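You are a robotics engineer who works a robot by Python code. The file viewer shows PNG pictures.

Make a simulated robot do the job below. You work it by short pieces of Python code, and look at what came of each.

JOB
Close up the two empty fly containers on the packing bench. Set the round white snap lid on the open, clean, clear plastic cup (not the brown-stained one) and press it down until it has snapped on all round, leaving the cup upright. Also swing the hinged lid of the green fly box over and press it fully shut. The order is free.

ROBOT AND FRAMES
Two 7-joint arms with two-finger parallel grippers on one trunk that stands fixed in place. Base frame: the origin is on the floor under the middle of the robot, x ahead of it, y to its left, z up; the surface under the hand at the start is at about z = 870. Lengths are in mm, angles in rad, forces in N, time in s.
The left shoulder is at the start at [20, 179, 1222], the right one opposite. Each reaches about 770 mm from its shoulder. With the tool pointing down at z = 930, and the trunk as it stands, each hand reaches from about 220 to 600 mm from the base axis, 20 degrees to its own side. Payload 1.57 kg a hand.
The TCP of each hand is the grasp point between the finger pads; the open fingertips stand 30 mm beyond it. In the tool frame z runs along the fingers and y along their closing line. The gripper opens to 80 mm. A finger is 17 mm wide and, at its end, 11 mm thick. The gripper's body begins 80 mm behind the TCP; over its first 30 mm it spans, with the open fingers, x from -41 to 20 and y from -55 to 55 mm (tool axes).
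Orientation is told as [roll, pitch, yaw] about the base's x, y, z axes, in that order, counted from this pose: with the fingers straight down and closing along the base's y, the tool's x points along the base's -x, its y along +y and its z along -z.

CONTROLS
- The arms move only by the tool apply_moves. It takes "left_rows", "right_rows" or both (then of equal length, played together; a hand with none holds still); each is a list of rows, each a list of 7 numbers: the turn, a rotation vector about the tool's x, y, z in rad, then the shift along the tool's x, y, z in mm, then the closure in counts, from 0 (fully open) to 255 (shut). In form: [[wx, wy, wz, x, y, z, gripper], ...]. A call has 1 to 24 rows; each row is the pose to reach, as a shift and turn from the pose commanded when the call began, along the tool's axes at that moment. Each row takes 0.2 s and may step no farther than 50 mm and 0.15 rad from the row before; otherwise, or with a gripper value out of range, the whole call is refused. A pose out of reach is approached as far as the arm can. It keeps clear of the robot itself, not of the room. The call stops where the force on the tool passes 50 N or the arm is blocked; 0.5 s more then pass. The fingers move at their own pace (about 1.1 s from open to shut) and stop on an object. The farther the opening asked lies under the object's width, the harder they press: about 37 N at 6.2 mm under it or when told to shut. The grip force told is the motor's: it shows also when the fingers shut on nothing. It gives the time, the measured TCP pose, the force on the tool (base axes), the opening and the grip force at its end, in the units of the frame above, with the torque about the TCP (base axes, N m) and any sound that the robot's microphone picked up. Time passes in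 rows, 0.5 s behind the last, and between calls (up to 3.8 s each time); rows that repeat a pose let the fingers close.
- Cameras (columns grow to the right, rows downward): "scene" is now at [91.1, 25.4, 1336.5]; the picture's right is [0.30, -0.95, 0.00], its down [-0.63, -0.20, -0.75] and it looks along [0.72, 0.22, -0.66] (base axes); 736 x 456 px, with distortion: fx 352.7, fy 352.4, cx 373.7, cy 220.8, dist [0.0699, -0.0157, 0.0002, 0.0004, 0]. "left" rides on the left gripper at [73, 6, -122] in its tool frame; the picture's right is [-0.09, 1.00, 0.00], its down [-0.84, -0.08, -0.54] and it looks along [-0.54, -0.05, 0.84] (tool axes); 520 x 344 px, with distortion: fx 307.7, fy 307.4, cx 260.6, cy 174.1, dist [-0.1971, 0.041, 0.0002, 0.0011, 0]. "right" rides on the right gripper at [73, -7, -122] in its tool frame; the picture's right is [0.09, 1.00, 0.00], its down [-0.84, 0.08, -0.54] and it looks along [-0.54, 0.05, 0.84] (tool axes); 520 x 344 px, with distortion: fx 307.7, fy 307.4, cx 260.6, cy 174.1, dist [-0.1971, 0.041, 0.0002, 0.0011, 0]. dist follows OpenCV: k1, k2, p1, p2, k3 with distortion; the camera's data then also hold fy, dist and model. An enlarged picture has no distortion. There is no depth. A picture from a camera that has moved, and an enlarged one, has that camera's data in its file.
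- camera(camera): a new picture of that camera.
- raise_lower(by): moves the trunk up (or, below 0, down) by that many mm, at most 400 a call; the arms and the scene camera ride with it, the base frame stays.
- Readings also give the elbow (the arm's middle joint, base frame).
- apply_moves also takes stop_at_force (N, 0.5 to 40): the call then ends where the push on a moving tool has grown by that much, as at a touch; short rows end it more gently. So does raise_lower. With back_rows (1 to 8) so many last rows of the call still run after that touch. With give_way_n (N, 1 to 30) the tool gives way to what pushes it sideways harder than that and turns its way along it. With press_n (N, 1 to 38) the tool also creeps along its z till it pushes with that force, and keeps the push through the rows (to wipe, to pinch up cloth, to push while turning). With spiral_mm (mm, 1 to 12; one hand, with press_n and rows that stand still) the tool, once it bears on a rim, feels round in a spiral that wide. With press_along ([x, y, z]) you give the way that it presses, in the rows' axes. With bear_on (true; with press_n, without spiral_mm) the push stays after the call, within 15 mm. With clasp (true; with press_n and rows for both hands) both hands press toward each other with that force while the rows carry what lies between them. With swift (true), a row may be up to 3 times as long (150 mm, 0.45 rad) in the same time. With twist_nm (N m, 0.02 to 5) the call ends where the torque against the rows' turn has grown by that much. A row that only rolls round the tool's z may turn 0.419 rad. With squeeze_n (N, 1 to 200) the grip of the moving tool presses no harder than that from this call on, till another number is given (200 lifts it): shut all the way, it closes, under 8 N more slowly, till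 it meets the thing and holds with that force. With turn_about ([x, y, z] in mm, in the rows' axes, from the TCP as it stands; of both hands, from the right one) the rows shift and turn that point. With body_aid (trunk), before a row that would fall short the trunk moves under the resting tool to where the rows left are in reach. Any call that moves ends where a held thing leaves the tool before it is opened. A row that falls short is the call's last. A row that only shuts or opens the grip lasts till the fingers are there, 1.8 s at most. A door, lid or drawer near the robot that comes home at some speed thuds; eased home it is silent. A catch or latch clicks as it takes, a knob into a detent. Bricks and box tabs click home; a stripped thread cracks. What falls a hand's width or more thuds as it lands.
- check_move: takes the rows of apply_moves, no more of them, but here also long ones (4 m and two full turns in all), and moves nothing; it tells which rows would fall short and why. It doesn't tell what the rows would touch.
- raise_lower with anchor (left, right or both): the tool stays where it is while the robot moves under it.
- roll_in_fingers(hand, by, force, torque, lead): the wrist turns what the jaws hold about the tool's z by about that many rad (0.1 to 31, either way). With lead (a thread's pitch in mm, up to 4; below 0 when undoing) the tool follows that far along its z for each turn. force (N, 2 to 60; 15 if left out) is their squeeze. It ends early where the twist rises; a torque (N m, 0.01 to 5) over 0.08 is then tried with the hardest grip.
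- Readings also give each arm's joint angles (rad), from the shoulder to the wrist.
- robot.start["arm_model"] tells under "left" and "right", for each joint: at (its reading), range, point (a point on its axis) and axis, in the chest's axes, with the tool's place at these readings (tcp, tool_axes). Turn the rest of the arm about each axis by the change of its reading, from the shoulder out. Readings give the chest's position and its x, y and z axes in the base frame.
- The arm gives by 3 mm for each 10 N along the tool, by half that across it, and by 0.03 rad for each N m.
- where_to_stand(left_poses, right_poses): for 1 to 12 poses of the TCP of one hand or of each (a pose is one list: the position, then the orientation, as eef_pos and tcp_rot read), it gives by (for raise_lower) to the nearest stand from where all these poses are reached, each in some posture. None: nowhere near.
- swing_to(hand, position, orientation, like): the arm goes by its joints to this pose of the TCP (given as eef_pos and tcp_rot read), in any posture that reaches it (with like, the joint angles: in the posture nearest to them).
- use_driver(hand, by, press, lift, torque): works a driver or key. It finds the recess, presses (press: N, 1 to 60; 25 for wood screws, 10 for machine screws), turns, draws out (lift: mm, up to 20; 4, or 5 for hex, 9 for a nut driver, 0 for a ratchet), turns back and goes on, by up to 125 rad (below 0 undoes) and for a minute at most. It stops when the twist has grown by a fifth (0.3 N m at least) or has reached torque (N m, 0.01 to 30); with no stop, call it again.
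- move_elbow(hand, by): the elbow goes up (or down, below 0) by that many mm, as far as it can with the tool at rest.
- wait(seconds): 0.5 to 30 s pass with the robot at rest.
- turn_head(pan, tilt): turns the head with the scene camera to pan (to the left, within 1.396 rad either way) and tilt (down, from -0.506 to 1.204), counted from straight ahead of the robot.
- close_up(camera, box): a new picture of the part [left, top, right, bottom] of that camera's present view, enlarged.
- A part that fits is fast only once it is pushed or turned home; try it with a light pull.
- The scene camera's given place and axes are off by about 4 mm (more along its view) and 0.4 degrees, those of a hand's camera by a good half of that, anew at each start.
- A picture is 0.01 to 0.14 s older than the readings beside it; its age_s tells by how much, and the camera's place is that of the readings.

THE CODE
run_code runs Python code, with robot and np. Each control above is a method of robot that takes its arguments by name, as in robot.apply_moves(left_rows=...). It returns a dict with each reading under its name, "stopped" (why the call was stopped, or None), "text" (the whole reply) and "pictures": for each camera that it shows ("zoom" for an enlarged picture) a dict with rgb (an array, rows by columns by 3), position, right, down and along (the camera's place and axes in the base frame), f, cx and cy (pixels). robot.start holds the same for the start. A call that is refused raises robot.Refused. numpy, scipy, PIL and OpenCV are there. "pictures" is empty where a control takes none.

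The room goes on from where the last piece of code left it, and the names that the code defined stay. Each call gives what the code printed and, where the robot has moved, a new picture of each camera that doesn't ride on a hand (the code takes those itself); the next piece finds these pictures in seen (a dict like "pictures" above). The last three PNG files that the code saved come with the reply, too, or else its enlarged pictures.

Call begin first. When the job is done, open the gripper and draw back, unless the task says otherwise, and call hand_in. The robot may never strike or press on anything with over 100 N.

Request:
begin()

```text
The code runs in /workdir/runs/start0.
time: 0.0
left_eef_pos: [372.9, 411.8, 1143.7]
left_tcp_rot: [0.0, 0.0, 0.001]
left_force: [0.6, 0.6, 0.8]
left_wrist_torque: [0.0, 0.0, 0.01]
left_grip_width: 80.2
left_grip_force: 0.0
left_joint angles: [-0.424, 2.053, 0.445, 1.536, 2.007, -1.56, 0.171]
left_elbow: [104.1, 432.7, 1346.2]
right_eef_pos: [398.8, 40.9, 1164.5]
right_tcp_rot: [0.0, 0.001, -0.001]
right_force: [0.9, -0.3, 0.1]
right_wrist_torque: [0.01, 0.03, 0.0]
right_grip_width: 79.9
right_grip_force: 0.0
right_joint angles: [1.716, 0.134, -1.229, 1.405, -1.482, 1.95, -1.829]
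right_elbow: [308.2, -191.6, 1275.6]
trunk travel left (down, up): [-275.0, 295.0]
chest position: [-0.4, -0.3, 1222.4]
chest axes: [[1.0, 0.0, 0.0], [0.0, 1.0, 0.0], [0.0, 0.0, 1.0]]
head pan, tilt: [0.304, 0.723]
at 0 s; pictures: scene
```

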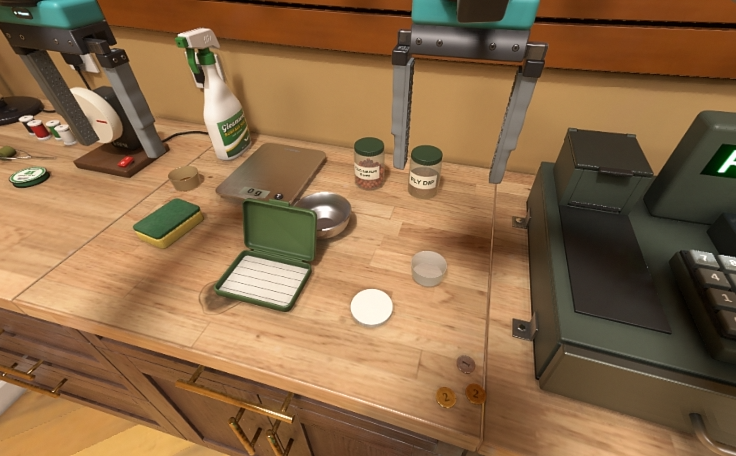

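```python
import numpy as np, cv2, json
from PIL import Image
print(robot.start.keys())
for k,v in robot.start.items():
    if k not in ('pictures','text'): print(k, v)
p=robot.start['pictures']['scene']
print({k:v for k,v in p.items() if k!='rgb'})
def save(p,name,scale=1):
    im=Image.fromarray(np.asarray(p['rgb']).astype(np.uint8))
    if scale!=1: im=im.resize((int(im.width*scale),int(im.height*scale)),Image.LANCZOS)
    im.save(name)
z=robot.close_up(camera='scene',box=[180,170,480,356])
print(z['text'])
print({k:v for k,v in z['pictures']['zoom'].items() if k!='rgb'})
save(z['pictures']['zoom'],'z.png')
l=robot.camera(camera='left'); r=robot.camera(camera='right')
save(l['pictures']['left'],'l.png',1.5); save(r['pictures']['right'],'r.png',1.5)
print({k:v for k,v in r['pictures']['right'].items() if k!='rgb'})
```

```text
dict_keys(['stopped', 'text', 'time', 'left_eef_pos', 'left_tcp_rot', 'left_force', 'left_wrist_torque', 'left_grip_width', 'left_grip_force', 'left_joint angles', 'left_elbow', 'right_eef_pos', 'right_tcp_rot', 'right_force', 'right_wrist_torque', 'right_grip_width', 'right_grip_force', 'right_joint angles', 'right_elbow', 'trunk travel left (down, up)', 'chest position', 'chest axes', 'head pan, tilt', 'pictures', 'arm_model'])
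stopped None
time 0.0
left_eef_pos [372.9, 411.8, 1143.7]
left_tcp_rot [0.0, 0.0, 0.001]
left_force [0.6, 0.6, 0.8]
left_wrist_torque [0.0, 0.0, 0.01]
left_grip_width 80.2
left_grip_force 0.0
left_joint angles [-0.424, 2.053, 0.445, 1.536, 2.007, -1.56, 0.171]
left_elbow [104.1, 432.7, 1346.2]
right_eef_pos [398.8, 40.9, 1164.5]
right_tcp_rot [0.0, 0.001, -0.001]
right_force [0.9, -0.3, 0.1]
right_wrist_torque [0.01, 0.03, 0.0]
right_grip_width 79.9
right_grip_force 0.0
right_joint angles [1.716, 0.134, -1.229, 1.405, -1.482, 1.95, -1.829]
right_elbow [308.2, -191.6, 1275.6]
trunk travel left (down, up) [-275.0, 295.0]
chest position [-0.4, -0.3, 1222.4]
chest axes [[1.0, 0.0, 0.0], [0.0, 1.0, 0.0], [0.0, 0.0, 1.0]]
head pan, tilt [0.304, 0.723]
arm_model {'left': {'at': [-0.42446, 2.05321, 0.44488, 1.53659, 2.00713, -1.5605, 0.17069], 'range': [[-1.15192, 2.96706], [-0.40143, 2.56563], [-2.56563, 2.56563], [0.03491, 2.51327], [-2.86234, 2.86234], [-2.00713, 2.00713], [-3.00197, 3.00197]], 'point': [[20.0, 113.2, 0.0], [20.0, 179.2, 0.0], [36.7, 256.6, 36.9], [103.4, 431.5, 122.4], [192.6, 442.2, 133.5], [372.7, 411.3, 131.7], [372.8, 411.4, 76.7]], 'axis': [[0.0, -1.0, 0.0], [0.9112, 0.0, -0.4119], [-0.1911, -0.8859, -0.4227], [0.0628, 0.4187, -0.9059], [-0.9855, 0.1692, 0.0098], [-0.1692, -0.9856, -0.0008], [-0.0006, -0.0007, 1.0]], 'slides': [False, False, False, False, False, False, False], 'tcp': [372.9, 411.5, -78.3], 'tool_axes': [[-1.0, -0.0006, -0.0006], [-0.0006, 1.0, 0.0007], [0.0006, 0.0007, -1.0]]}, 'right': {'at': [1.71566, 0.13456, -1.22819, 1.40464, -1.48126, 1.94918, -1.82945], 'range': [[-1.15192, 2.96706], [-0.40143, 2.56563], [-2.56563, 2.56563], [0.03491, 2.51327], [-2.86234, 2.86234], [-2.00713, 2.00713], [-3.00197, 3.00197]], 'point': [[20.0, -113.2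, 0.0], [20.0, -179.2, 0.0], [105.7, -190.9, 12.5], [307.7, -191.8, 51.6], [355.2, -122.7, 85.7], [398.6, 41.5, 153.3], [398.6, 41.5, 98.3]], 'axis': [[0.0, -1.0, 0.0], [0.1444, 0.0, -0.9895], [0.9806, -0.1341, 0.1431], [-0.1806, -0.3329, 0.9255], [0.2376, 0.8984, 0.3695], [-0.9668, 0.2557, 0.0], [0.0, 0.0001, -1.0]], 'slides': [False, False, False, False, False, False, False], 'tcp': [398.6, 41.6, -56.7], 'tool_axes': [[-1.0, -0.0001, 0.0], [-0.0001, 1.0, 0.0001], [0.0, 0.0001, -1.0]]}}
{'position': array([  91.1,   25.4, 1336.5]), 'right': array([ 0.299 , -0.9542,  0.    ]), 'down': array([-0.6305, -0.1976, -0.7506]), 'along': array([ 0.7162,  0.2244, -0.6608]), 'f': 352.7, 'cx': 373.7, 'cy': 220.8, 'fy': 352.4, 'dist': array([ 0.0699, -0.0157,  0.0002,  0.0004,  0.    ]), 'model': 'radial', 'age_s': 0.016}
2.46 times; it has an f, cx and cy of its own
{'position': array([  91.1,   25.4, 1336.5]), 'right': array([ 0.299 , -0.9542,  0.    ]), 'down': array([-0.6305, -0.1976, -0.7506]), 'along': array([ 0.7162,  0.2244, -0.6608]), 'f': 868.4, 'cx': 472.0, 'cy': 124.8, 'age_s': 0.016}
{'position': array([ 326.8,   34.4, 1285.7]), 'right': array([-9.260e-02,  9.957e-01, -6.000e-04]), 'down': array([0.8365, 0.078 , 0.5425]), 'along': array([ 0.5401,  0.0498, -0.84  ]), 'f': 307.7, 'cx': 260.6, 'cy': 174.1, 'fy': 307.4, 'dist': array([-0.1971,  0.041 ,  0.0002,  0.0011,  0.    ]), 'model': 'radial', 'age_s': 0.043}
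at 0 s; pictures: z.png, l.png, r.png
```

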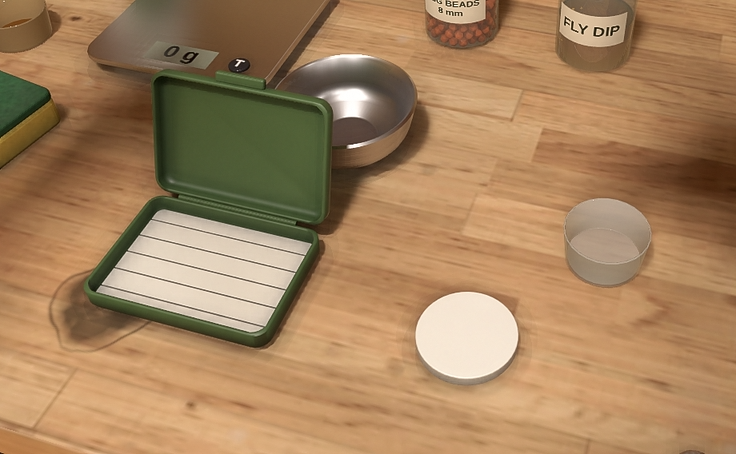

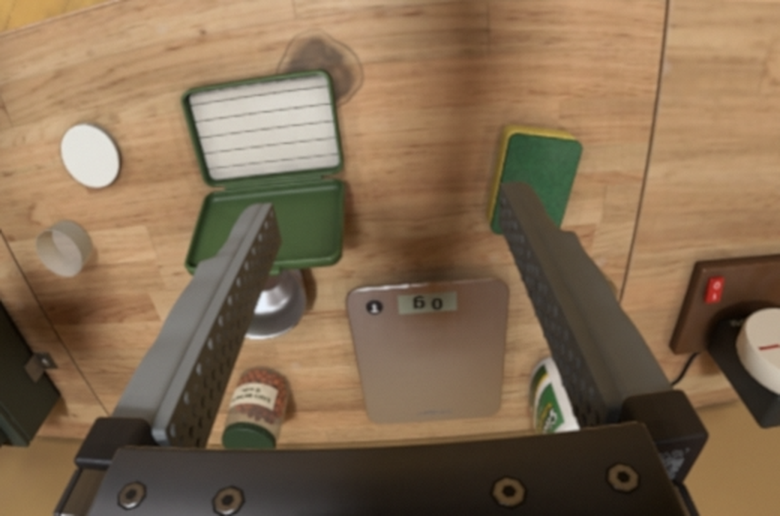

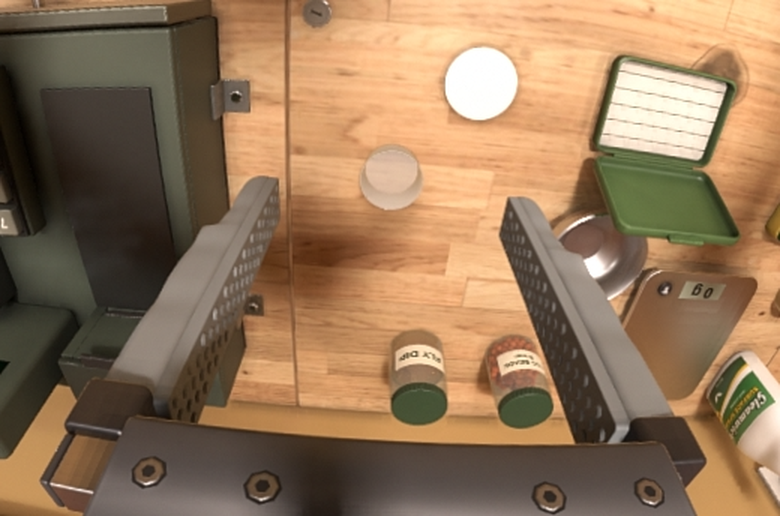

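```python
def ray(p,u,v):
    f=p['f'];fy=p.get('fy',f)
    if 'dist' in p and p['dist'] is not None:
        K=np.array([[f,0,p['cx']],[0,fy,p['cy']],[0,0,1.]])
        xy=cv2.undistortPointsIter(np.array([[[u,v]]],float),K,np.array(p['dist'],float),None,None,(cv2.TERM_CRITERIA_COUNT|cv2.TERM_CRITERIA_EPS,100,1e-9))[0,0]
    else: xy=np.array([(u-p['cx'])/f,(v-p['cy'])/fy])
    d=xy[0]*np.array(p['right'])+xy[1]*np.array(p['down'])+np.array(p['along'])
    return np.array(p['position'],float),d/np.linalg.norm(d)
def atz(p,u,v,z):
    o,d=ray(p,u,v); return o+d*(z-o[2])/d[2]
def proj(p,X):
    X=np.atleast_2d(X)-np.array(p['position'])
    x=X@np.array(p['right']);y=X@np.array(p['down']);w=X@np.array(p['along'])
    x=x/w;y=y/w
    if 'dist' in p and p['dist'] is not None:
        k1,k2,p1,p2,k3=p['dist'];r2=x*x+y*y;k=1+k1*r2+k2*r2**2+k3*r2**3
        x,y=x*k+2*p1*x*y+p2*(r2+2*x*x),y*k+p1*(r2+2*y*y)+2*p2*x*y
    return np.stack([p['cx']+p['f']*x,p['cy']+p.get('fy',p['f'])*y],1)
def tri(*obs):
    A=np.zeros((3,3));b=np.zeros(3);R=[]
    for p,u,v in obs:
        o,d=ray(p,u,v);M=np.eye(3)-np.outer(d,d);A+=M;b+=M@o;R.append((o,d))
    X=np.linalg.solve(A,b)
    return X,[float(np.linalg.norm(np.cross(X-o,d))) for o,d in R]
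np.set_printoptions(precision=2,suppress=True)
S0=robot.start['pictures']['scene'];L0=l['pictures']['left'];R0=r['pictures']['right'];Z0=z['pictures']['zoom']
print('lid',tri((Z0,467,335),(R0,481/1.5,83/1.5),(L0,90/1.5,155/1.5)))
print('cup',tri((Z0,607,231),(R0,391/1.5,178/1.5),(L0,62/1.5,250/1.5)))
z1=robot.close_up(camera='scene',box=[340,240,470,330])['pictures']['zoom'];save(z1,'a.png')
z2=robot.close_up(camera='right',box=[210,20,380,150])['pictures']['zoom'];save(z2,'b.png')
z3=robot.close_up(camera='scene',box=[185,185,375,320])['pictures']['zoom'];save(z3,'c.png')
```

```text
lid (array([399.47, 121.74, 877.73]), [3.607206062653435, 2.5879074700338136, 3.388151168187174])
cup (array([490.57,  52.82, 896.12]), [3.147905051226814, 4.253341627832772, 1.4848119925641698])
at 0 s; pictures: a.png, b.png, c.png
```

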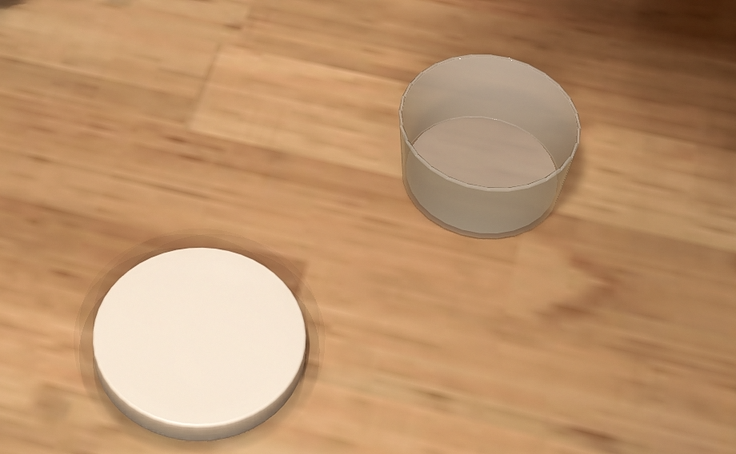

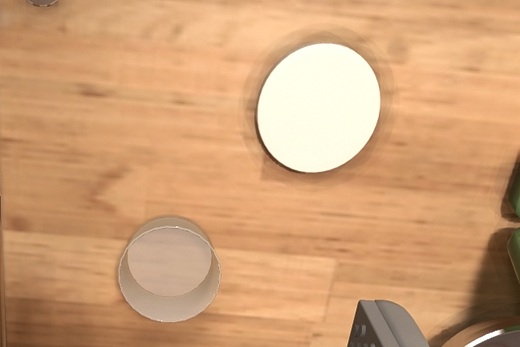

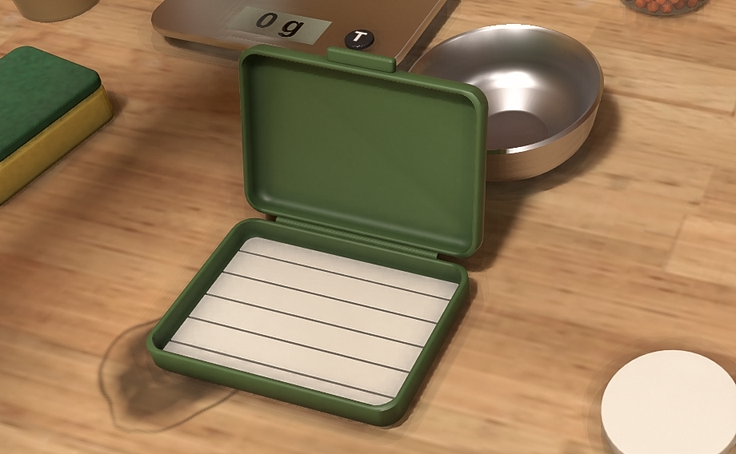

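```python
from scipy.spatial.transform import Rotation as Rot
R0m=np.diag([-1.,1,-1])
def Rof(rpy): return Rot.from_euler('xyz',rpy).as_matrix()@R0m
def rpyof(R): return Rot.from_matrix(R@R0m.T).as_euler('xyz')
state={'last':robot.start}
grip={'left':0,'right':0}
def upd(res):
    if 'left_eef_pos' in res: state['last']=res
    return res
def pose(h):
    s=state['last'];return np.array(s[h+'_eef_pos'],float),Rof(s[h+'_tcp_rot'])
def show(res,h):
    print('t',res.get('time'),'stop',res.get('stopped'),'pos',res[h+'_eef_pos'],'rot',res[h+'_tcp_rot'],'F',res[h+'_force'],'T',res[h+'_wrist_torque'],'w',res[h+'_grip_width'],'gf',res[h+'_grip_force'],'elb',res[h+'_elbow'])
    for ln in res['text'].split('\n'):
        if not any(ln.startswith(k) for k in ('time','left_','right_','trunk','chest','head')): print('   >',ln)
def rows_for(h,P,R=None,g=None,step=30,astep=0.1,n=None):
    p0,Rc=pose(h)
    if R is None:R=Rc
    if g is None:g=grip[h]
    d=Rc.T@(np.array(P,float)-p0);w=Rot.from_matrix(Rc.T@R).as_rotvec()
    if n is None:n=max(1,int(np.ceil(max(np.linalg.norm(d)/step,np.linalg.norm(w)/astep))))
    return [list(map(float,np.r_[w*k/n,d*k/n,g])) for k in range(1,n+1)]
def goto(h,P,R=None,g=None,step=30,astep=0.1,hold=0,quiet=False,**kw):
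    rows=rows_for(h,P,R,g,step,astep)
    if g is not None: grip[h]=g
    rows+= [rows[-1]]*hold
    assert len(rows)<=24,len(rows)
    res=upd(robot.apply_moves(**{h+'_rows':rows},**kw))
    if not quiet: show(res,h)
    return res
def check(h,P,R=None):
    print(robot.check_move(**{h+'_rows':rows_for(h,P,R)})['text'])
print('register corner',atz(S0,540,388,870),atz(S0,527,215,870), 'bracket',atz(S0,520,328,870))
print('printer top',tri((S0,569,129),(R0,62/1.5,360/1.5)))
print('printer top near',tri((S0,572,166),(R0,100/1.5,310/1.5)))
print('bowl',tri((S0,321,212),(R0,597/1.5,258/1.5)))
print('box front right',tri((z3,392,412),(R0,617/1.5,55/1.5),(L0,183/1.5,93/1.5)))
print('box front left',tri((z3,148,345),(R0,737/1.5,83/1.5),(L0,328/1.5,71/1.5)))
print('lid top right',tri((z3,485,90),(R0,615/1.5,228/1.5),(L0,187/1.5,270/1.5)))
print('lid top left',tri((z3,245,50),(R0,738/1.5,241/1.5),(L0,340/1.5,262/1.5)))
check('right',[440,85,1010])
```

```text
register corner [ 351.46 -115.66  870.  ] [ 705.92 -105.4   870.  ] bracket [433.42 -92.47 870.  ]
printer top (array([ 429.29,  -56.32, 1190.05]), [6.913994174280178, 6.913994174280178])
printer top near (array([ 455.61,  -78.88, 1137.45]), [5.699122994268371, 5.699122994268289])
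bowl (array([549.2 , 269.65, 906.06]), [4.2825952573787385, 4.28259525737886])
box front right (array([356.76, 238.04, 883.44]), [5.710607319403039, 4.347876133173857, 4.821925292184366])
box front left (array([355.36, 364.69, 887.17]), [5.572832144961916, 2.096598048187484, 5.276834698316328])
lid top right (array([481.6 , 238.53, 970.2 ]), [6.0648299150990255, 5.657218875898988, 1.8736479960928198])
lid top left (array([479.17, 365.37, 971.82]), [8.354318686024625, 4.733099834829373, 6.6776859024971])
every row is in reach
at 0 s; pictures: scene
```

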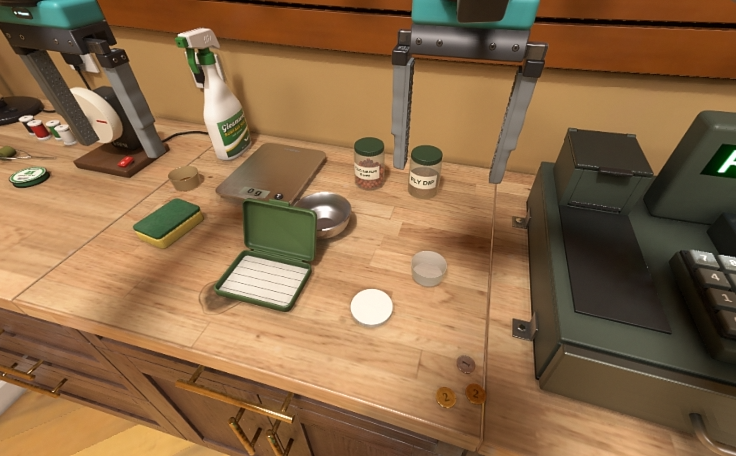

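```python
res=goto('right',[450,85,1030],Rof([0,0,0]),hold=1)
R1=robot.camera(camera='right')['pictures']['right'];save(R1,'a.png',2)
```

```text
t 1.8 stop None pos [449.1, 85.6, 1029.2] rot [0.0, 0.002, -0.001] F [0.0, 0.5, 0.9] T [0.04, -0.04, 0.0] w 79.9 gf 0.1 elb [308.6, -145.9, 1232.4]
   > right joints allow a turn about the tool's z of: [5.061, -0.873]
at 2 s; pictures: scene, a.png
```

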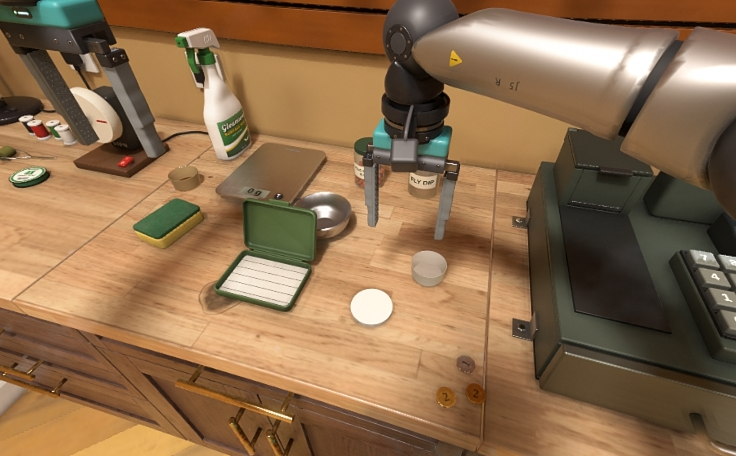

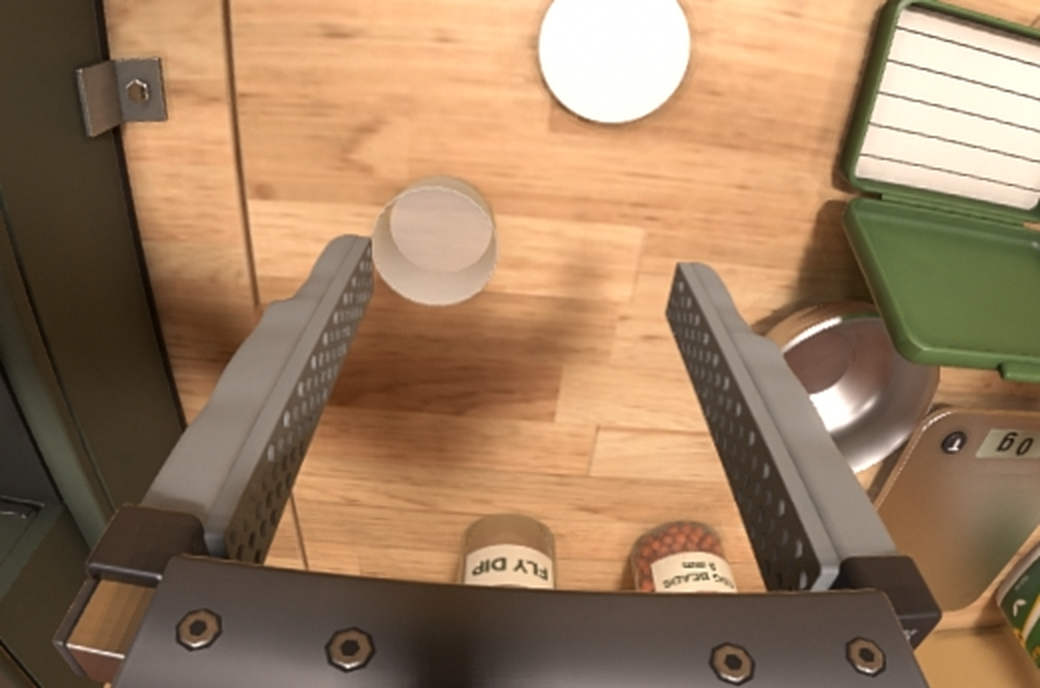

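```python
def snap(h): return robot.camera(camera=h)['pictures'][h]
def zoomat(h,X,half=55):
    p=snap(h);u,v=proj(p,X)[0]
    W,H=(736,456) if h=='scene' else (520,344)
    hw=half*W/H
    u=min(max(u,hw),W-hw);v=min(max(v,half),H-half)
    zz=robot.close_up(camera=h,box=[int(u-hw),int(v-half),int(u+hw),int(v+half)])['pictures']['zoom']
    return p,zz
C=np.array([490,53,896.]);Lc=np.array([399.5,121.7,877.7])
res=goto('right',[480,53,965],Rof([0,0,0]),hold=2)
Rc1,Zc1=zoomat('right',C,60);save(Zc1,'a.png',1.5)
res=goto('right',[400,121,965],Rof([0,0,0]),hold=2)
Rl1,Zl1=zoomat('right',Lc,60);save(Zl1,'b.png',1.5);save(Rl1,'c.png',2)
```

```text
t 3.0 stop None pos [480.9, 52.5, 966.3] rot [0.0, 0.001, -0.001] F [-0.2, 0.9, -0.6] T [-0.01, 0.01, -0.01] w 79.9 gf 0.0 elb [311.5, -156.5, 1199.3]
   > right joints allow a turn about the tool's z of: [5.061, -0.698]
t 4.2 stop None pos [399.5, 119.7, 965.4] rot [-0.002, -0.001, -0.001] F [-0.3, 0.1, -0.4] T [0.01, 0.02, 0.0] w 79.9 gf 0.1 elb [308.7, -132.7, 1198.5]
   > right joints allow a turn about the tool's z of: [4.887, -1.047]
at 4 s; pictures: scene, a.png, b.png, c.png
```

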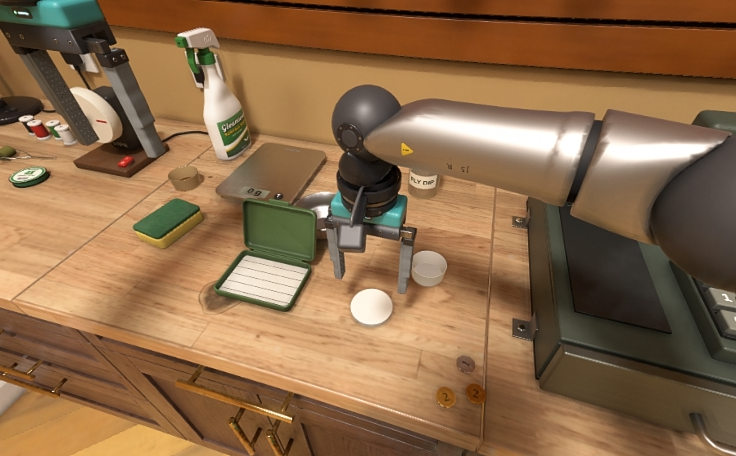

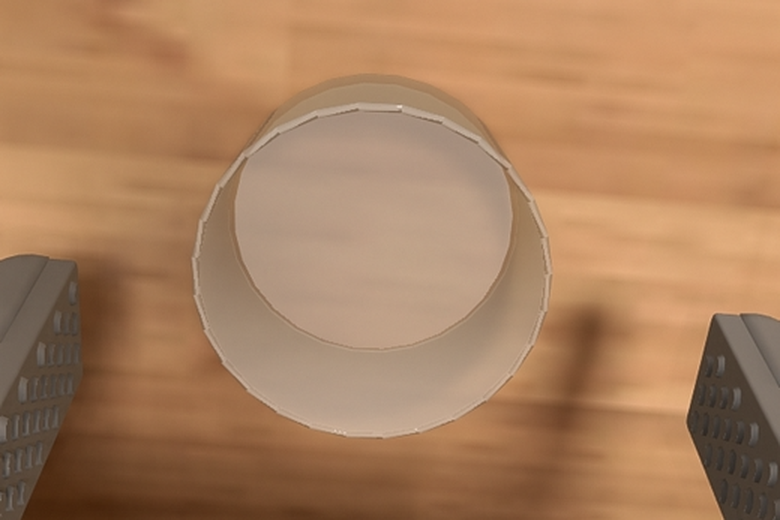

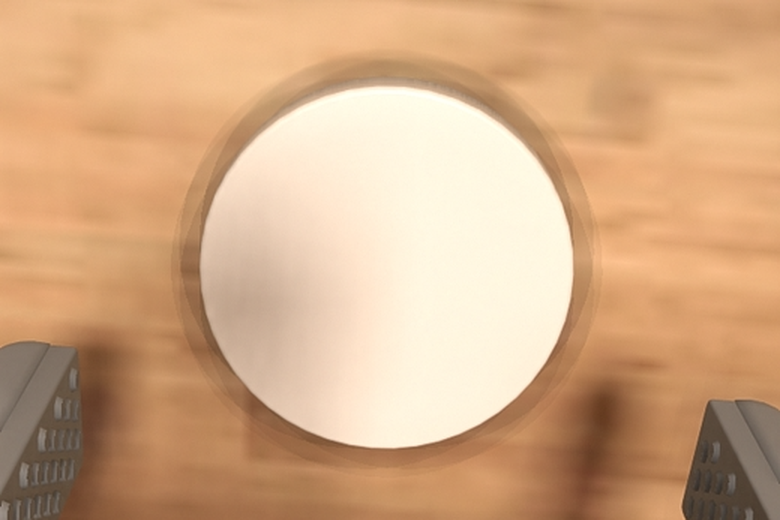

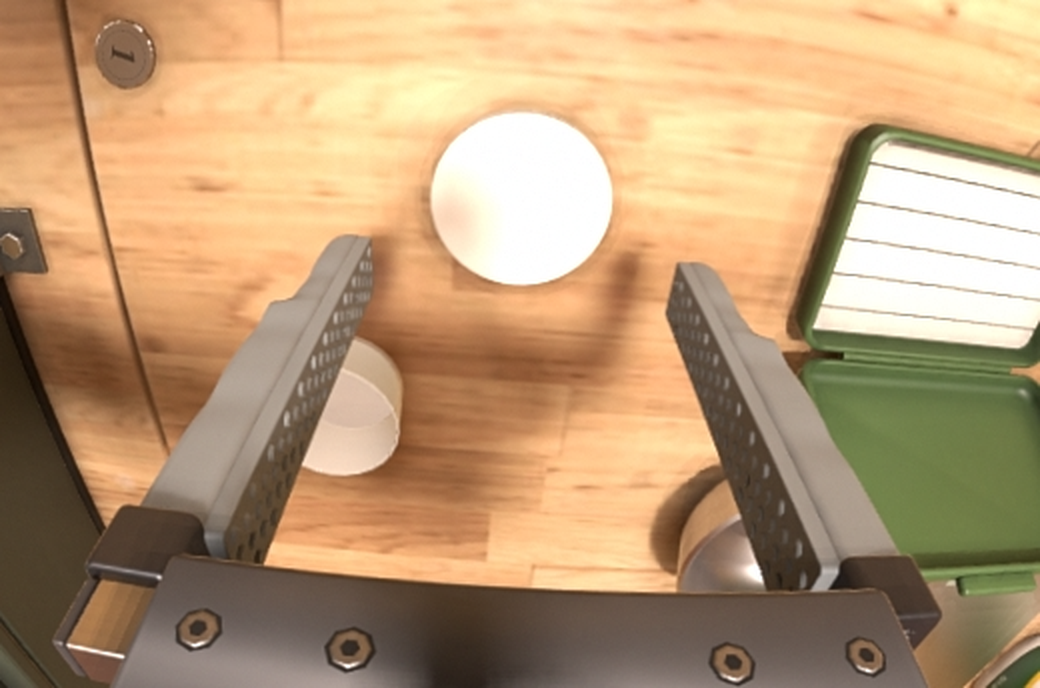

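```python
from scipy.optimize import least_squares
def fitcirc(P):
    P=np.array(P)[:,:2];A=np.c_[2*P,np.ones(len(P))];s=np.linalg.lstsq(A,(P**2).sum(1),rcond=None)[0]
    r=np.sqrt(s[2]+s[0]**2+s[1]**2);return s[:2],r,np.std(np.linalg.norm(P-s[:2],axis=1))
def sc(pts,s): return [((u+.5)/s-.5,(v+.5)/s-.5) for u,v in pts]
rimC1=sc([(192,258),(199,221),(218,183),(246,150),(281,125),(320,109),(360,103),(402,105),(444,115),(480,135),(512,164),(535,198),(549,238),(551,275),(546,312),(534,345),(513,376),(486,402),(455,421),(419,433),(383,438),(345,436),(309,427),(276,411),(246,388),(222,362),(204,329),(194,294)],1.5)
for zz in (893,896,899,902):
    print('cup',zz,fitcirc([atz(Zc1,u,v,zz) for u,v in rimC1]))
rimS=[(400,112),(408,86),(432,64),(465,55),(491,54),(515,59),(545,74),(566,95),(579,122),(578,145),(560,171),(528,186),(490,190),(452,183),(422,165),(405,140)]
for zz in (893,896,899,902):
    print('cupS',zz,fitcirc([atz(z1,u,v,zz) for u,v in rimS]))
def whitecontour(p,thr=None):
    im=np.asarray(p['rgb']).astype(float)
    b=im[...,2]/(im[...,0]+1)
    m=((b>0.74)&(im[...,0]>150)).astype(np.uint8)
    m=cv2.morphologyEx(m,cv2.MORPH_OPEN,np.ones((5,5)))
    cs,_=cv2.findContours(m,cv2.RETR_EXTERNAL,cv2.CHAIN_APPROX_NONE)
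    return max(cs,key=cv2.contourArea)[:,0,:]
lidpts=sc([(200,265),(212,197),(250,140),(310,100),(385,86),(460,102),(520,142),(560,200),(573,268),(560,335),(520,395),(460,435),(385,448),(315,434),(255,395),(214,335)],1.5)
for zz in (875,878,881):
    print('lid',zz,fitcirc([atz(Zl1,u,v,zz) for u,v in lidpts]))
lidS=[(93,338),(105,295),(140,262),(197,247),(250,261),(290,295),(305,338),(294,379),(255,413),(200,426),(140,412),(104,378)]
for zz in (875,878,881):
    print('lidS',zz,fitcirc([atz(z1,u,v,zz) for u,v in lidS]))
rimR1=sc([(372,245),(380,212),(405,191),(435,185),(470,195),(490,217),(497,246),(489,277),(467,298),(437,305),(405,297),(381,275)],2)
for zz in (893,896,899,902):
    print('cupR1',zz,fitcirc([atz(R1,u,v,zz) for u,v in rimR1]))
# finger tips in the hand camera
p,Rm=pose('right')
for sy in (-1,1):
    for sx in (-8.5,8.5):
        print(sy,sx,proj(Rl1,p+Rm@np.array([sx,sy*40,30]))*2)
```

```text
cup 893 (array([493.18,  49.98]), np.float64(29.84388559870216), np.float64(0.10010513158562451))
cup 896 (array([491.89,  49.9 ]), np.float64(29.383805142392667), np.float64(0.0985618870083435))
cup 899 (array([490.59,  49.82]), np.float64(28.923724686096328), np.float64(0.09701864243105546))
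cup 902 (array([489.3 ,  49.75]), np.float64(28.46364422979685), np.float64(0.09547539785378209))
cupS 893 (array([496.06,  56.24]), np.float64(29.800185506164787), np.float64(0.39649684677655417))
cupS 896 (array([493.32,  56.04]), np.float64(29.598605897338174), np.float64(0.39381479369847333))
cupS 899 (array([490.58,  55.83]), np.float64(29.39702628846258), np.float64(0.3911327405991206))
cupS 902 (array([487.84,  55.62]), np.float64(29.19544667963286), np.float64(0.3884506875207243))
lid 875 (array([401.64, 120.85]), np.float64(32.654972112210864), np.float64(0.1686783736499876))
lid 878 (array([400.58, 120.76]), np.float64(32.19199991780673), np.float64(0.16628690332411178))
lid 881 (array([399.51, 120.67]), np.float64(31.729027723399582), np.float64(0.16389543299823))
lidS 875 (array([399.92, 125.89]), np.float64(32.427277431931984), np.float64(0.3453524881557698))
lidS 878 (array([397.92, 125.23]), np.float64(32.21648256238681), np.float64(0.34310750990107897))
lidS 881 (array([395.91, 124.58]), np.float64(32.00568769283896), np.float64(0.34086253164637054))
cupR1 893 (array([491.21,  50.06]), np.float64(29.525605189495177), np.float64(0.484763094648576))
cupR1 896 (array([489.88,  50.4 ]), np.float64(29.183873647948918), np.float64(0.47915241068274))
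cupR1 899 (array([488.55,  50.74]), np.float64(28.842142106409298), np.float64(0.47354172671687156))
cupR1 902 (array([487.23,  51.09]), np.float64(28.500410564862296), np.float64(0.4679310427510491))
-1 -8.5 [[371.25 288.07]]
-1 8.5 [[369.41 231.52]]
1 -8.5 [[654.21 310.65]]
1 8.5 [[666.62 256.33]]
at 4 s; pictures: none, as the robot has not moved
```

```python
res=goto('right',[405,50,925],Rof([0,0,0]),g=255,hold=4)
Rf=snap('right');save(Rf,'a.png',2)
res=goto('right',[405,50,906],Rof([0,0,0]),step=5,stop_at_force=3)
res=goto('right',[405,50,892],Rof([0,0,0]),step=1,stop_at_force=3)
res=upd(robot.wait(seconds=0.5));show(res,'right')
```

```text
t 5.7 stop None pos [405.6, 50.8, 924.0] rot [0.0, -0.002, 0.005] F [-0.7, -0.1, -0.4] T [0.04, 0.02, 0.04] w 0.1 gf 26.6 elb [308.0, -196.0, 1178.7]
   > right joints allow a turn about the tool's z of: [4.887, -1.047]
t 6.9 stop None pos [404.6, 50.7, 906.0] rot [0.001, -0.002, -0.001] F [0.3, 0.3, 0.5] T [-0.02, -0.02, 0.0] w 0.1 gf 26.5 elb [305.6, -199.4, 1168.8]
   > right joints allow a turn about the tool's z of: [4.887, -1.047]
t 9.4 stop stopped in row 10 (right hand): the force on the tool changed by as much as was asked; the commanded pose now lies on the row's line, as far along as the tool got pos [405.5, 50.1, 900.0] rot [0.001, -0.002, 0.001] F [-0.1, 0.7, 0.4] T [-0.01, -0.01, -0.01] w 0.1 gf 26.3 elb [308.4, -193.9, 1166.1]
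   > right joints allow a turn about the tool's z of: [5.236, -1.047]
   > stopped in row 10 (right hand): the force on the tool changed by as much as was asked; the commanded pose now lies on the row's line, as far along as the tool got
t 9.9 stop None pos [405.6, 50.1, 900.0] rot [0.001, -0.002, -0.001] F [-0.2, -0.1, -0.2] T [0.01, 0.0, 0.0] w 0.1 gf 26.6 elb [308.4, -193.9, 1166.1]
at 10 s; pictures: scene, a.png
```

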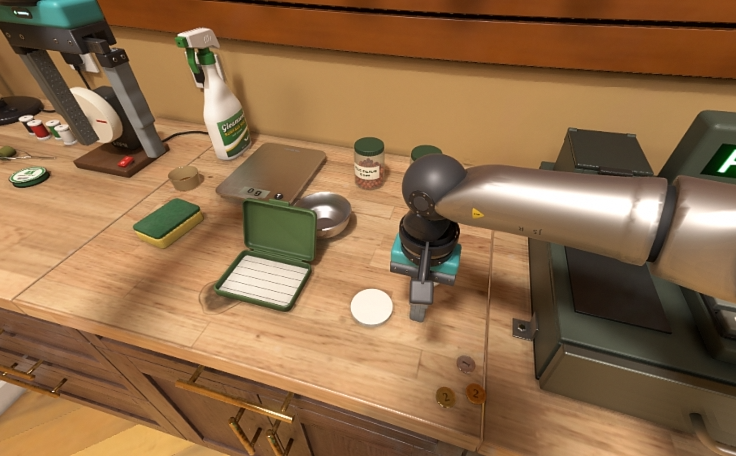

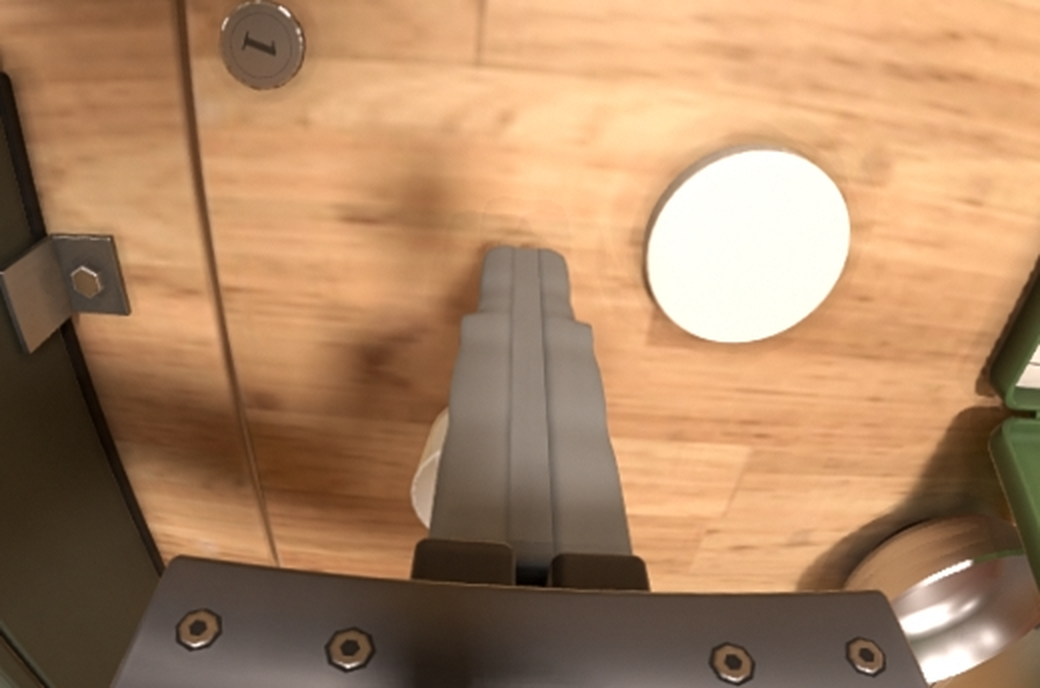

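```python
res=goto('right',[405,50,965],Rof([0,0,0]),quiet=True)
C=np.array([490.5,50,899.]);Lc=np.array([400.5,120.8,878])
views={'cup':[Zc1],'lid':[Zl1]}
res=goto('right',[400,121,965],Rof([0,0,-np.pi/2]),g=0,hold=2)
_,zz=zoomat('right',Lc,62);views['lid'].append(zz)
res=goto('right',[490,55,965],Rof([0,0,-np.pi/2]),hold=2)
_,zz=zoomat('right',C,62);views['cup'].append(zz)
res=goto('right',[490,50,965],Rof([0,0,-np.pi+0.02]),hold=2)
_,zz=zoomat('right',C,62);views['cup'].append(zz)
res=goto('right',[400,121,965],Rof([0,0,-np.pi+0.02]),hold=2)
_,zz=zoomat('right',Lc,62);views['lid'].append(zz)
Image.fromarray(np.vstack([np.hstack([v['rgb'] for v in views[k]]) for k in views]).astype(np.uint8)).save('a.png')
```

```text
t 14.8 stop None pos [398.7, 123.0, 964.2] rot [-0.004, -0.001, -1.565] F [-0.4, 1.2, 0.3] T [0.02, 0.0, 0.0] w 80.0 gf 0.1 elb [308.9, -127.7, 1190.2]
   > right joints allow a turn about the tool's z of: [3.316, -2.618]
t 16.1 stop None pos [490.7, 53.8, 964.5] rot [-0.001, 0.004, -1.576] F [0.0, -0.7, -0.5] T [-0.03, 0.03, -0.02] w 80.0 gf 0.0 elb [307.4, -147.0, 1195.5]
   > right joints allow a turn about the tool's z of: [3.665, -2.269]
t 19.8 stop None pos [489.8, 49.1, 964.9] rot [0.001, 0.002, -3.119] F [0.1, 0.1, -1.1] T [0.03, 0.01, 0.0] w 80.0 gf 0.1 elb [311.0, -151.9, 1191.7]
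   > right joints allow a turn about the tool's z of: [2.094, -3.84]
t 21.1 stop None pos [401.1, 122.9, 966.1] rot [0.002, -0.003, -3.125] F [-0.3, -0.8, -0.4] T [0.03, -0.02, 0.03] w 80.0 gf 0.1 elb [304.7, -130.2, 1190.0]
   > right joints allow a turn about the tool's z of: [1.745, -4.189]
at 21 s; pictures: scene, a.png
```

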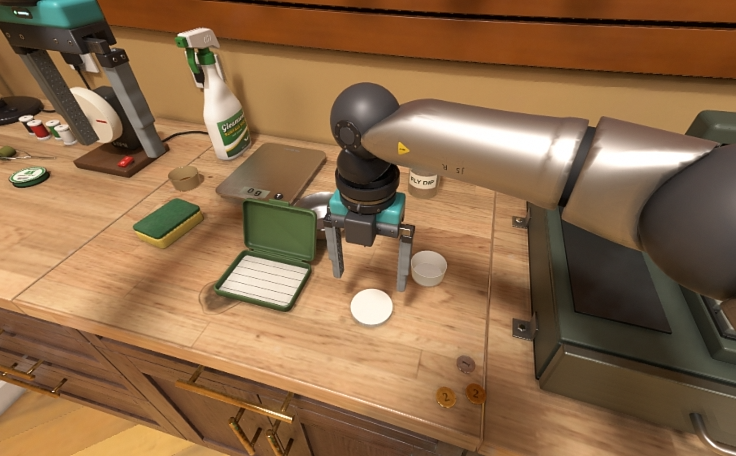

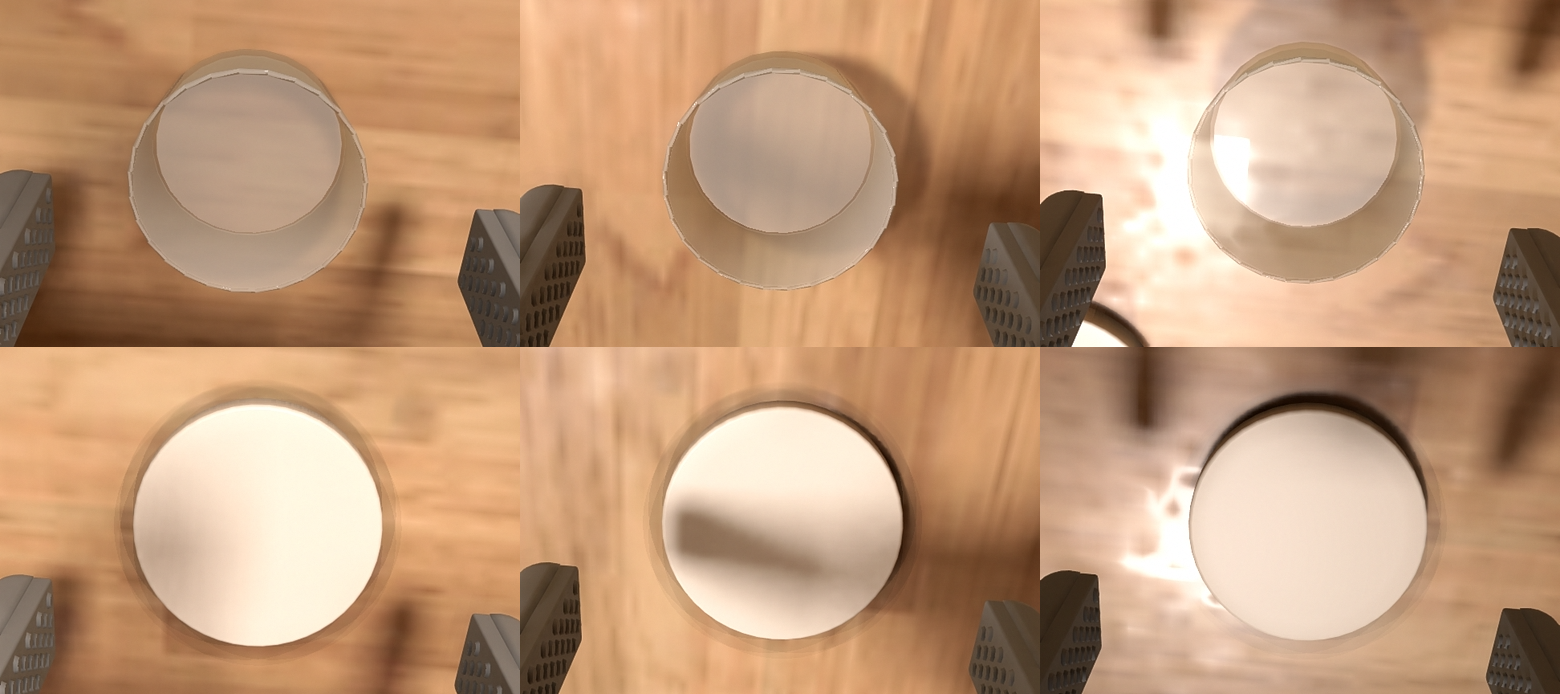

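```python
from scipy.ndimage import map_coordinates, gaussian_filter
def edgepts(p,c,r,z,mode,span=3.0,n=72):
    im=gaussian_filter(np.asarray(p['rgb']).astype(float)[...,2],0.7)
    out=[]
    ts=np.arange(-span,span,0.05)
    for a in np.linspace(0,2*np.pi,n,endpoint=False):
        X=np.c_[c[0]+(r+ts)*np.cos(a),c[1]+(r+ts)*np.sin(a),np.full(len(ts),z)]
        uv=proj(p,X);val=map_coordinates(im,[uv[:,1],uv[:,0]],order=1,mode='nearest')
        if mode=='step': i=np.argmin(np.gradient(val))
        else:
            from scipy.ndimage import gaussian_filter1d as g1
            i=np.argmax(g1(val,3)-g1(val,12))
        out.append(uv[i])
    return np.array(out)
def robustcirc(P):
    P=np.array(P)[:,:2];c,r,s=fitcirc(P)
    f=least_squares(lambda x:np.linalg.norm(P-x[:2],axis=1)-x[2],np.r_[c,r],loss='cauchy',f_scale=0.15)
    return f.x,np.median(np.abs(f.fun))
E={'cup':[],'lid':[]};ims=[]
for k,(c,r,zz,mode) in {'cup':(C,28.7,899,'ridge'),'lid':(Lc,32.2,878,'step')}.items():
    row=[]
    for v in views[k]:
        cc=c[:2];rr=r
        for span in (4,1.5):
            e=edgepts(v,cc,rr,zz,mode,span)
            x,s=robustcirc([atz(v,a,b,zz) for a,b in e]);cc=x[:2];rr=x[2]
        E[k].append(e);print(k,x,s,v['position'])
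        im=np.asarray(v['rgb']).astype(np.uint8).copy()
        for a,b in e: cv2.circle(im,(int(round(a)),int(round(b))),1,(0,0,255),-1)
        row.append(im)
    ims.append(np.hstack(row))
Image.fromarray(np.vstack(ims)).save('a.png')
```

```text
cup [490.65  49.66  28.32] 0.05789967790796169 [ 409.3   45.  1087.6]
cup [490.03  48.85  28.42] 0.0800788872253353 [ 483.5  125.1 1087.1]
cup [491.38  49.98  28.54] 0.11192085987250167 [ 563.4   58.4 1084.8]
lid [400.58 120.77  32.13] 0.037546043940597684 [ 326.5  114.6 1086.6]
lid [400.43 120.29  32.14] 0.049700218208819535 [ 392.9  195.8 1086.5]
lid [399.54 118.73  31.73] 0.09711040183930209 [ 473.6  130.7 1086.2]
at 21 s; pictures: a.png
```

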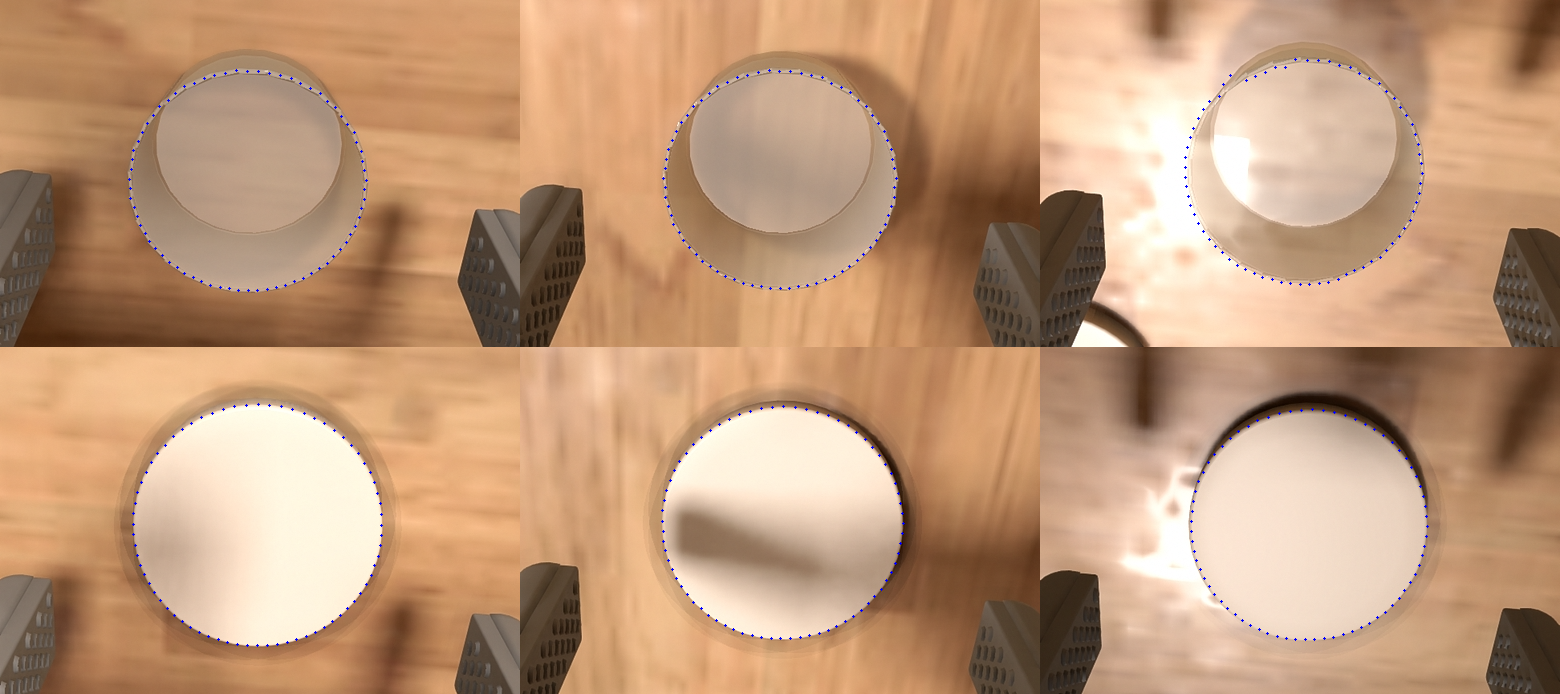

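```python
res=goto('right',[400,120,965],Rof([0,0,-np.pi/2]),quiet=True)
res=goto('right',[400,120,945],Rof([0,0,0]),hold=2)
res=goto('right',[400.2,120,912],Rof([0,0,0]),step=10,hold=2)
p,zz=zoomat('right',Lc,85);save(zz,'a.png',1.5)
def fitlid(v,c,z,r=32.1,mode='step',spans=(4,1.5)):
    cc=np.array(c[:2]);rr=r
    for span in spans:
        e=edgepts(v,cc,rr,z,mode,span)
        x,s=robustcirc([atz(v,a,b,z) for a,b in e]);cc=x[:2];rr=x[2]
    return x,s,e
print(fitlid(zz,Lc,878)[:2])
```

```text
t 28.3 stop None pos [400.3, 120.4, 943.4] rot [-0.003, -0.003, 0.0] F [-0.7, -0.6, 0.5] T [-0.03, 0.01, -0.01] w 80.0 gf 0.0 elb [306.9, -128.8, 1187.0]
   > right joints allow a turn about the tool's z of: [4.887, -1.047]
t 29.6 stop None pos [400.0, 120.9, 911.9] rot [-0.002, -0.004, -0.004] F [0.1, -0.4, 0.3] T [0.02, 0.0, -0.02] w 80.0 gf 0.1 elb [306.2, -127.3, 1173.7]
   > right joints allow a turn about the tool's z of: [4.887, -1.047]
(array([399.63, 120.34,  31.68]), np.float64(0.03902951256991294))
at 30 s; pictures: scene, a.png
```

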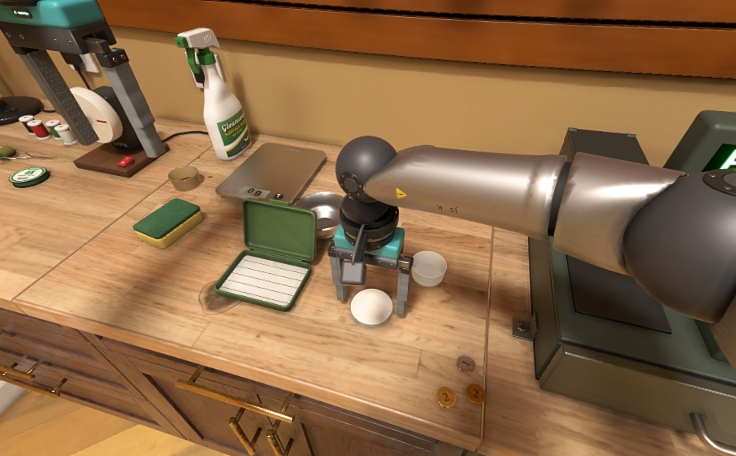

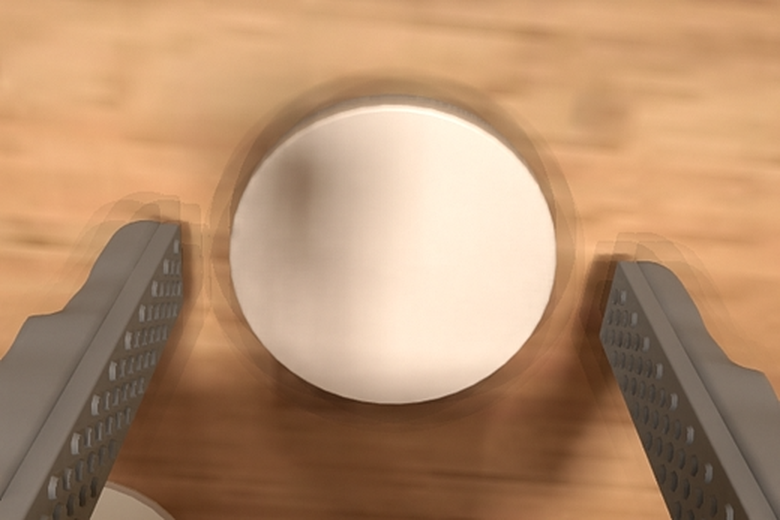

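```python
res=goto('right',[400.2,120.0,901.2],Rof([0,0,0]),step=3,hold=1,stop_at_force=4)
grip['right']=255
res=upd(robot.apply_moves(right_rows=[[0,0,0,0,0,0,255]]*3,squeeze_n=12));show(res,'right')
p,Zg0=zoomat('right',Lc,85);save(Zg0,'a.png',1.5);Pg0=pose('right')
print(fitlid(Zg0,Lc,878)[:2])
```

```text
t 30.9 stop None pos [400.9, 119.9, 902.1] rot [0.0, 0.001, 0.004] F [-0.7, 0.7, 0.0] T [0.02, -0.01, 0.01] w 80.0 gf 0.0 elb [302.9, -123.1, 1169.7]
   > right joints allow a turn about the tool's z of: [4.887, -1.047]
t 32.9 stop None pos [400.8, 119.9, 901.9] rot [0.0, 0.001, 0.004] F [0.3, 0.1, 0.3] T [-0.01, 0.01, 0.02] w 63.9 gf 10.2 elb [302.9, -123.1, 1169.7]
   > right joints allow a turn about the tool's z of: [4.887, -1.047]
(array([400.72, 119.77,  32.21]), np.float64(0.045213902429896535))
at 33 s; pictures: scene, a.png
```

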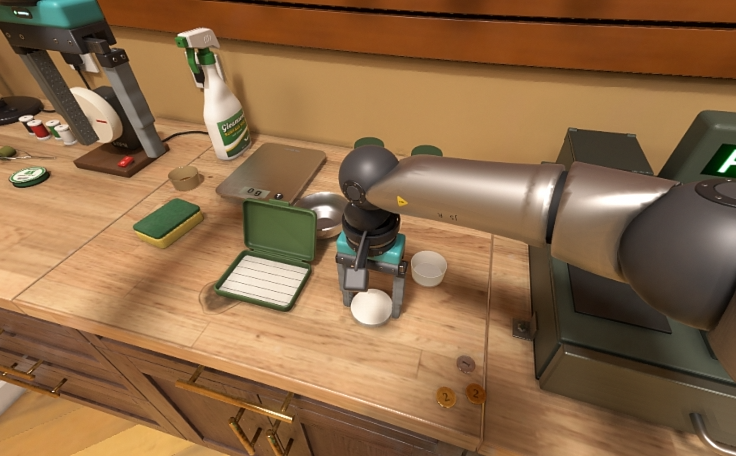

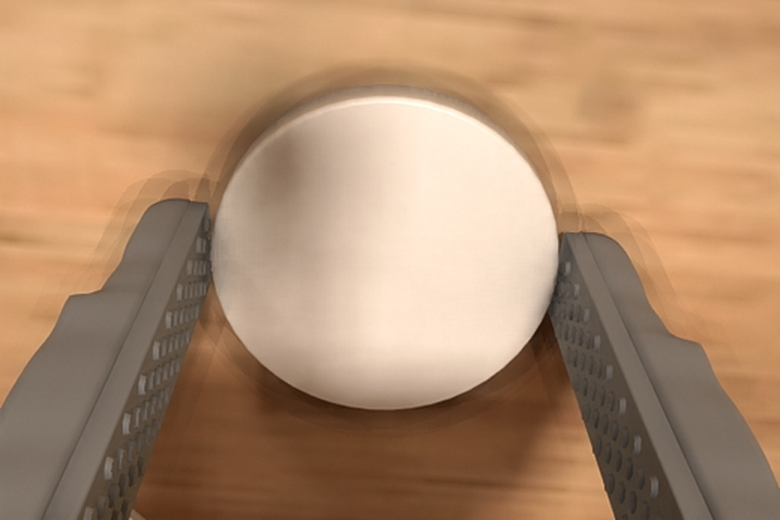

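```python
def lid_in_hand(name=None):
    p,Rm=pose('right');X=p+Rm@np.array([0,0,24.])
    _,zz=zoomat('right',X,85)
    x,s,e=fitlid(zz,X,X[2])
    print('lid rel',x[:2]-X[:2],'r',x[2],s)
    if name: save(zz,name,1.5)
    return zz
res=goto('right',[400.5,120,945],Rof([0,0,0]),step=8,hold=1)
lid_in_hand('a.png')
res=goto('right',[440,50,950],Rof([0,0,0]),step=15,hold=2)
lid_in_hand()
save(snap('right'),'b.png',2)
_,zz=zoomat('scene',[460,55,910],45);save(zz,'c.png')
```

```text
t 34.4 stop None pos [401.8, 119.3, 945.3] rot [0.002, 0.001, 0.004] F [-1.1, -1.4, -0.1] T [-0.01, 0.0, 0.01] w 63.9 gf 11.0 elb [306.9, -132.3, 1188.2]
   > right joints allow a turn about the tool's z of: [4.887, -1.047]
lid rel [-0.87  1.81] r 32.094109141636416 0.06655411817994406
t 36.1 stop None pos [439.1, 50.3, 950.0] rot [0.001, 0.004, -0.005] F [0.2, 0.7, -0.4] T [0.02, 0.0, -0.01] w 63.9 gf 10.3 elb [312.2, -186.1, 1197.1]
   > right joints allow a turn about the tool's z of: [4.887, -1.047]
lid rel [-0.85  1.54] r 32.42463316450117 0.30567576104283845
at 36 s; pictures: scene, a.png, b.png, c.png
```

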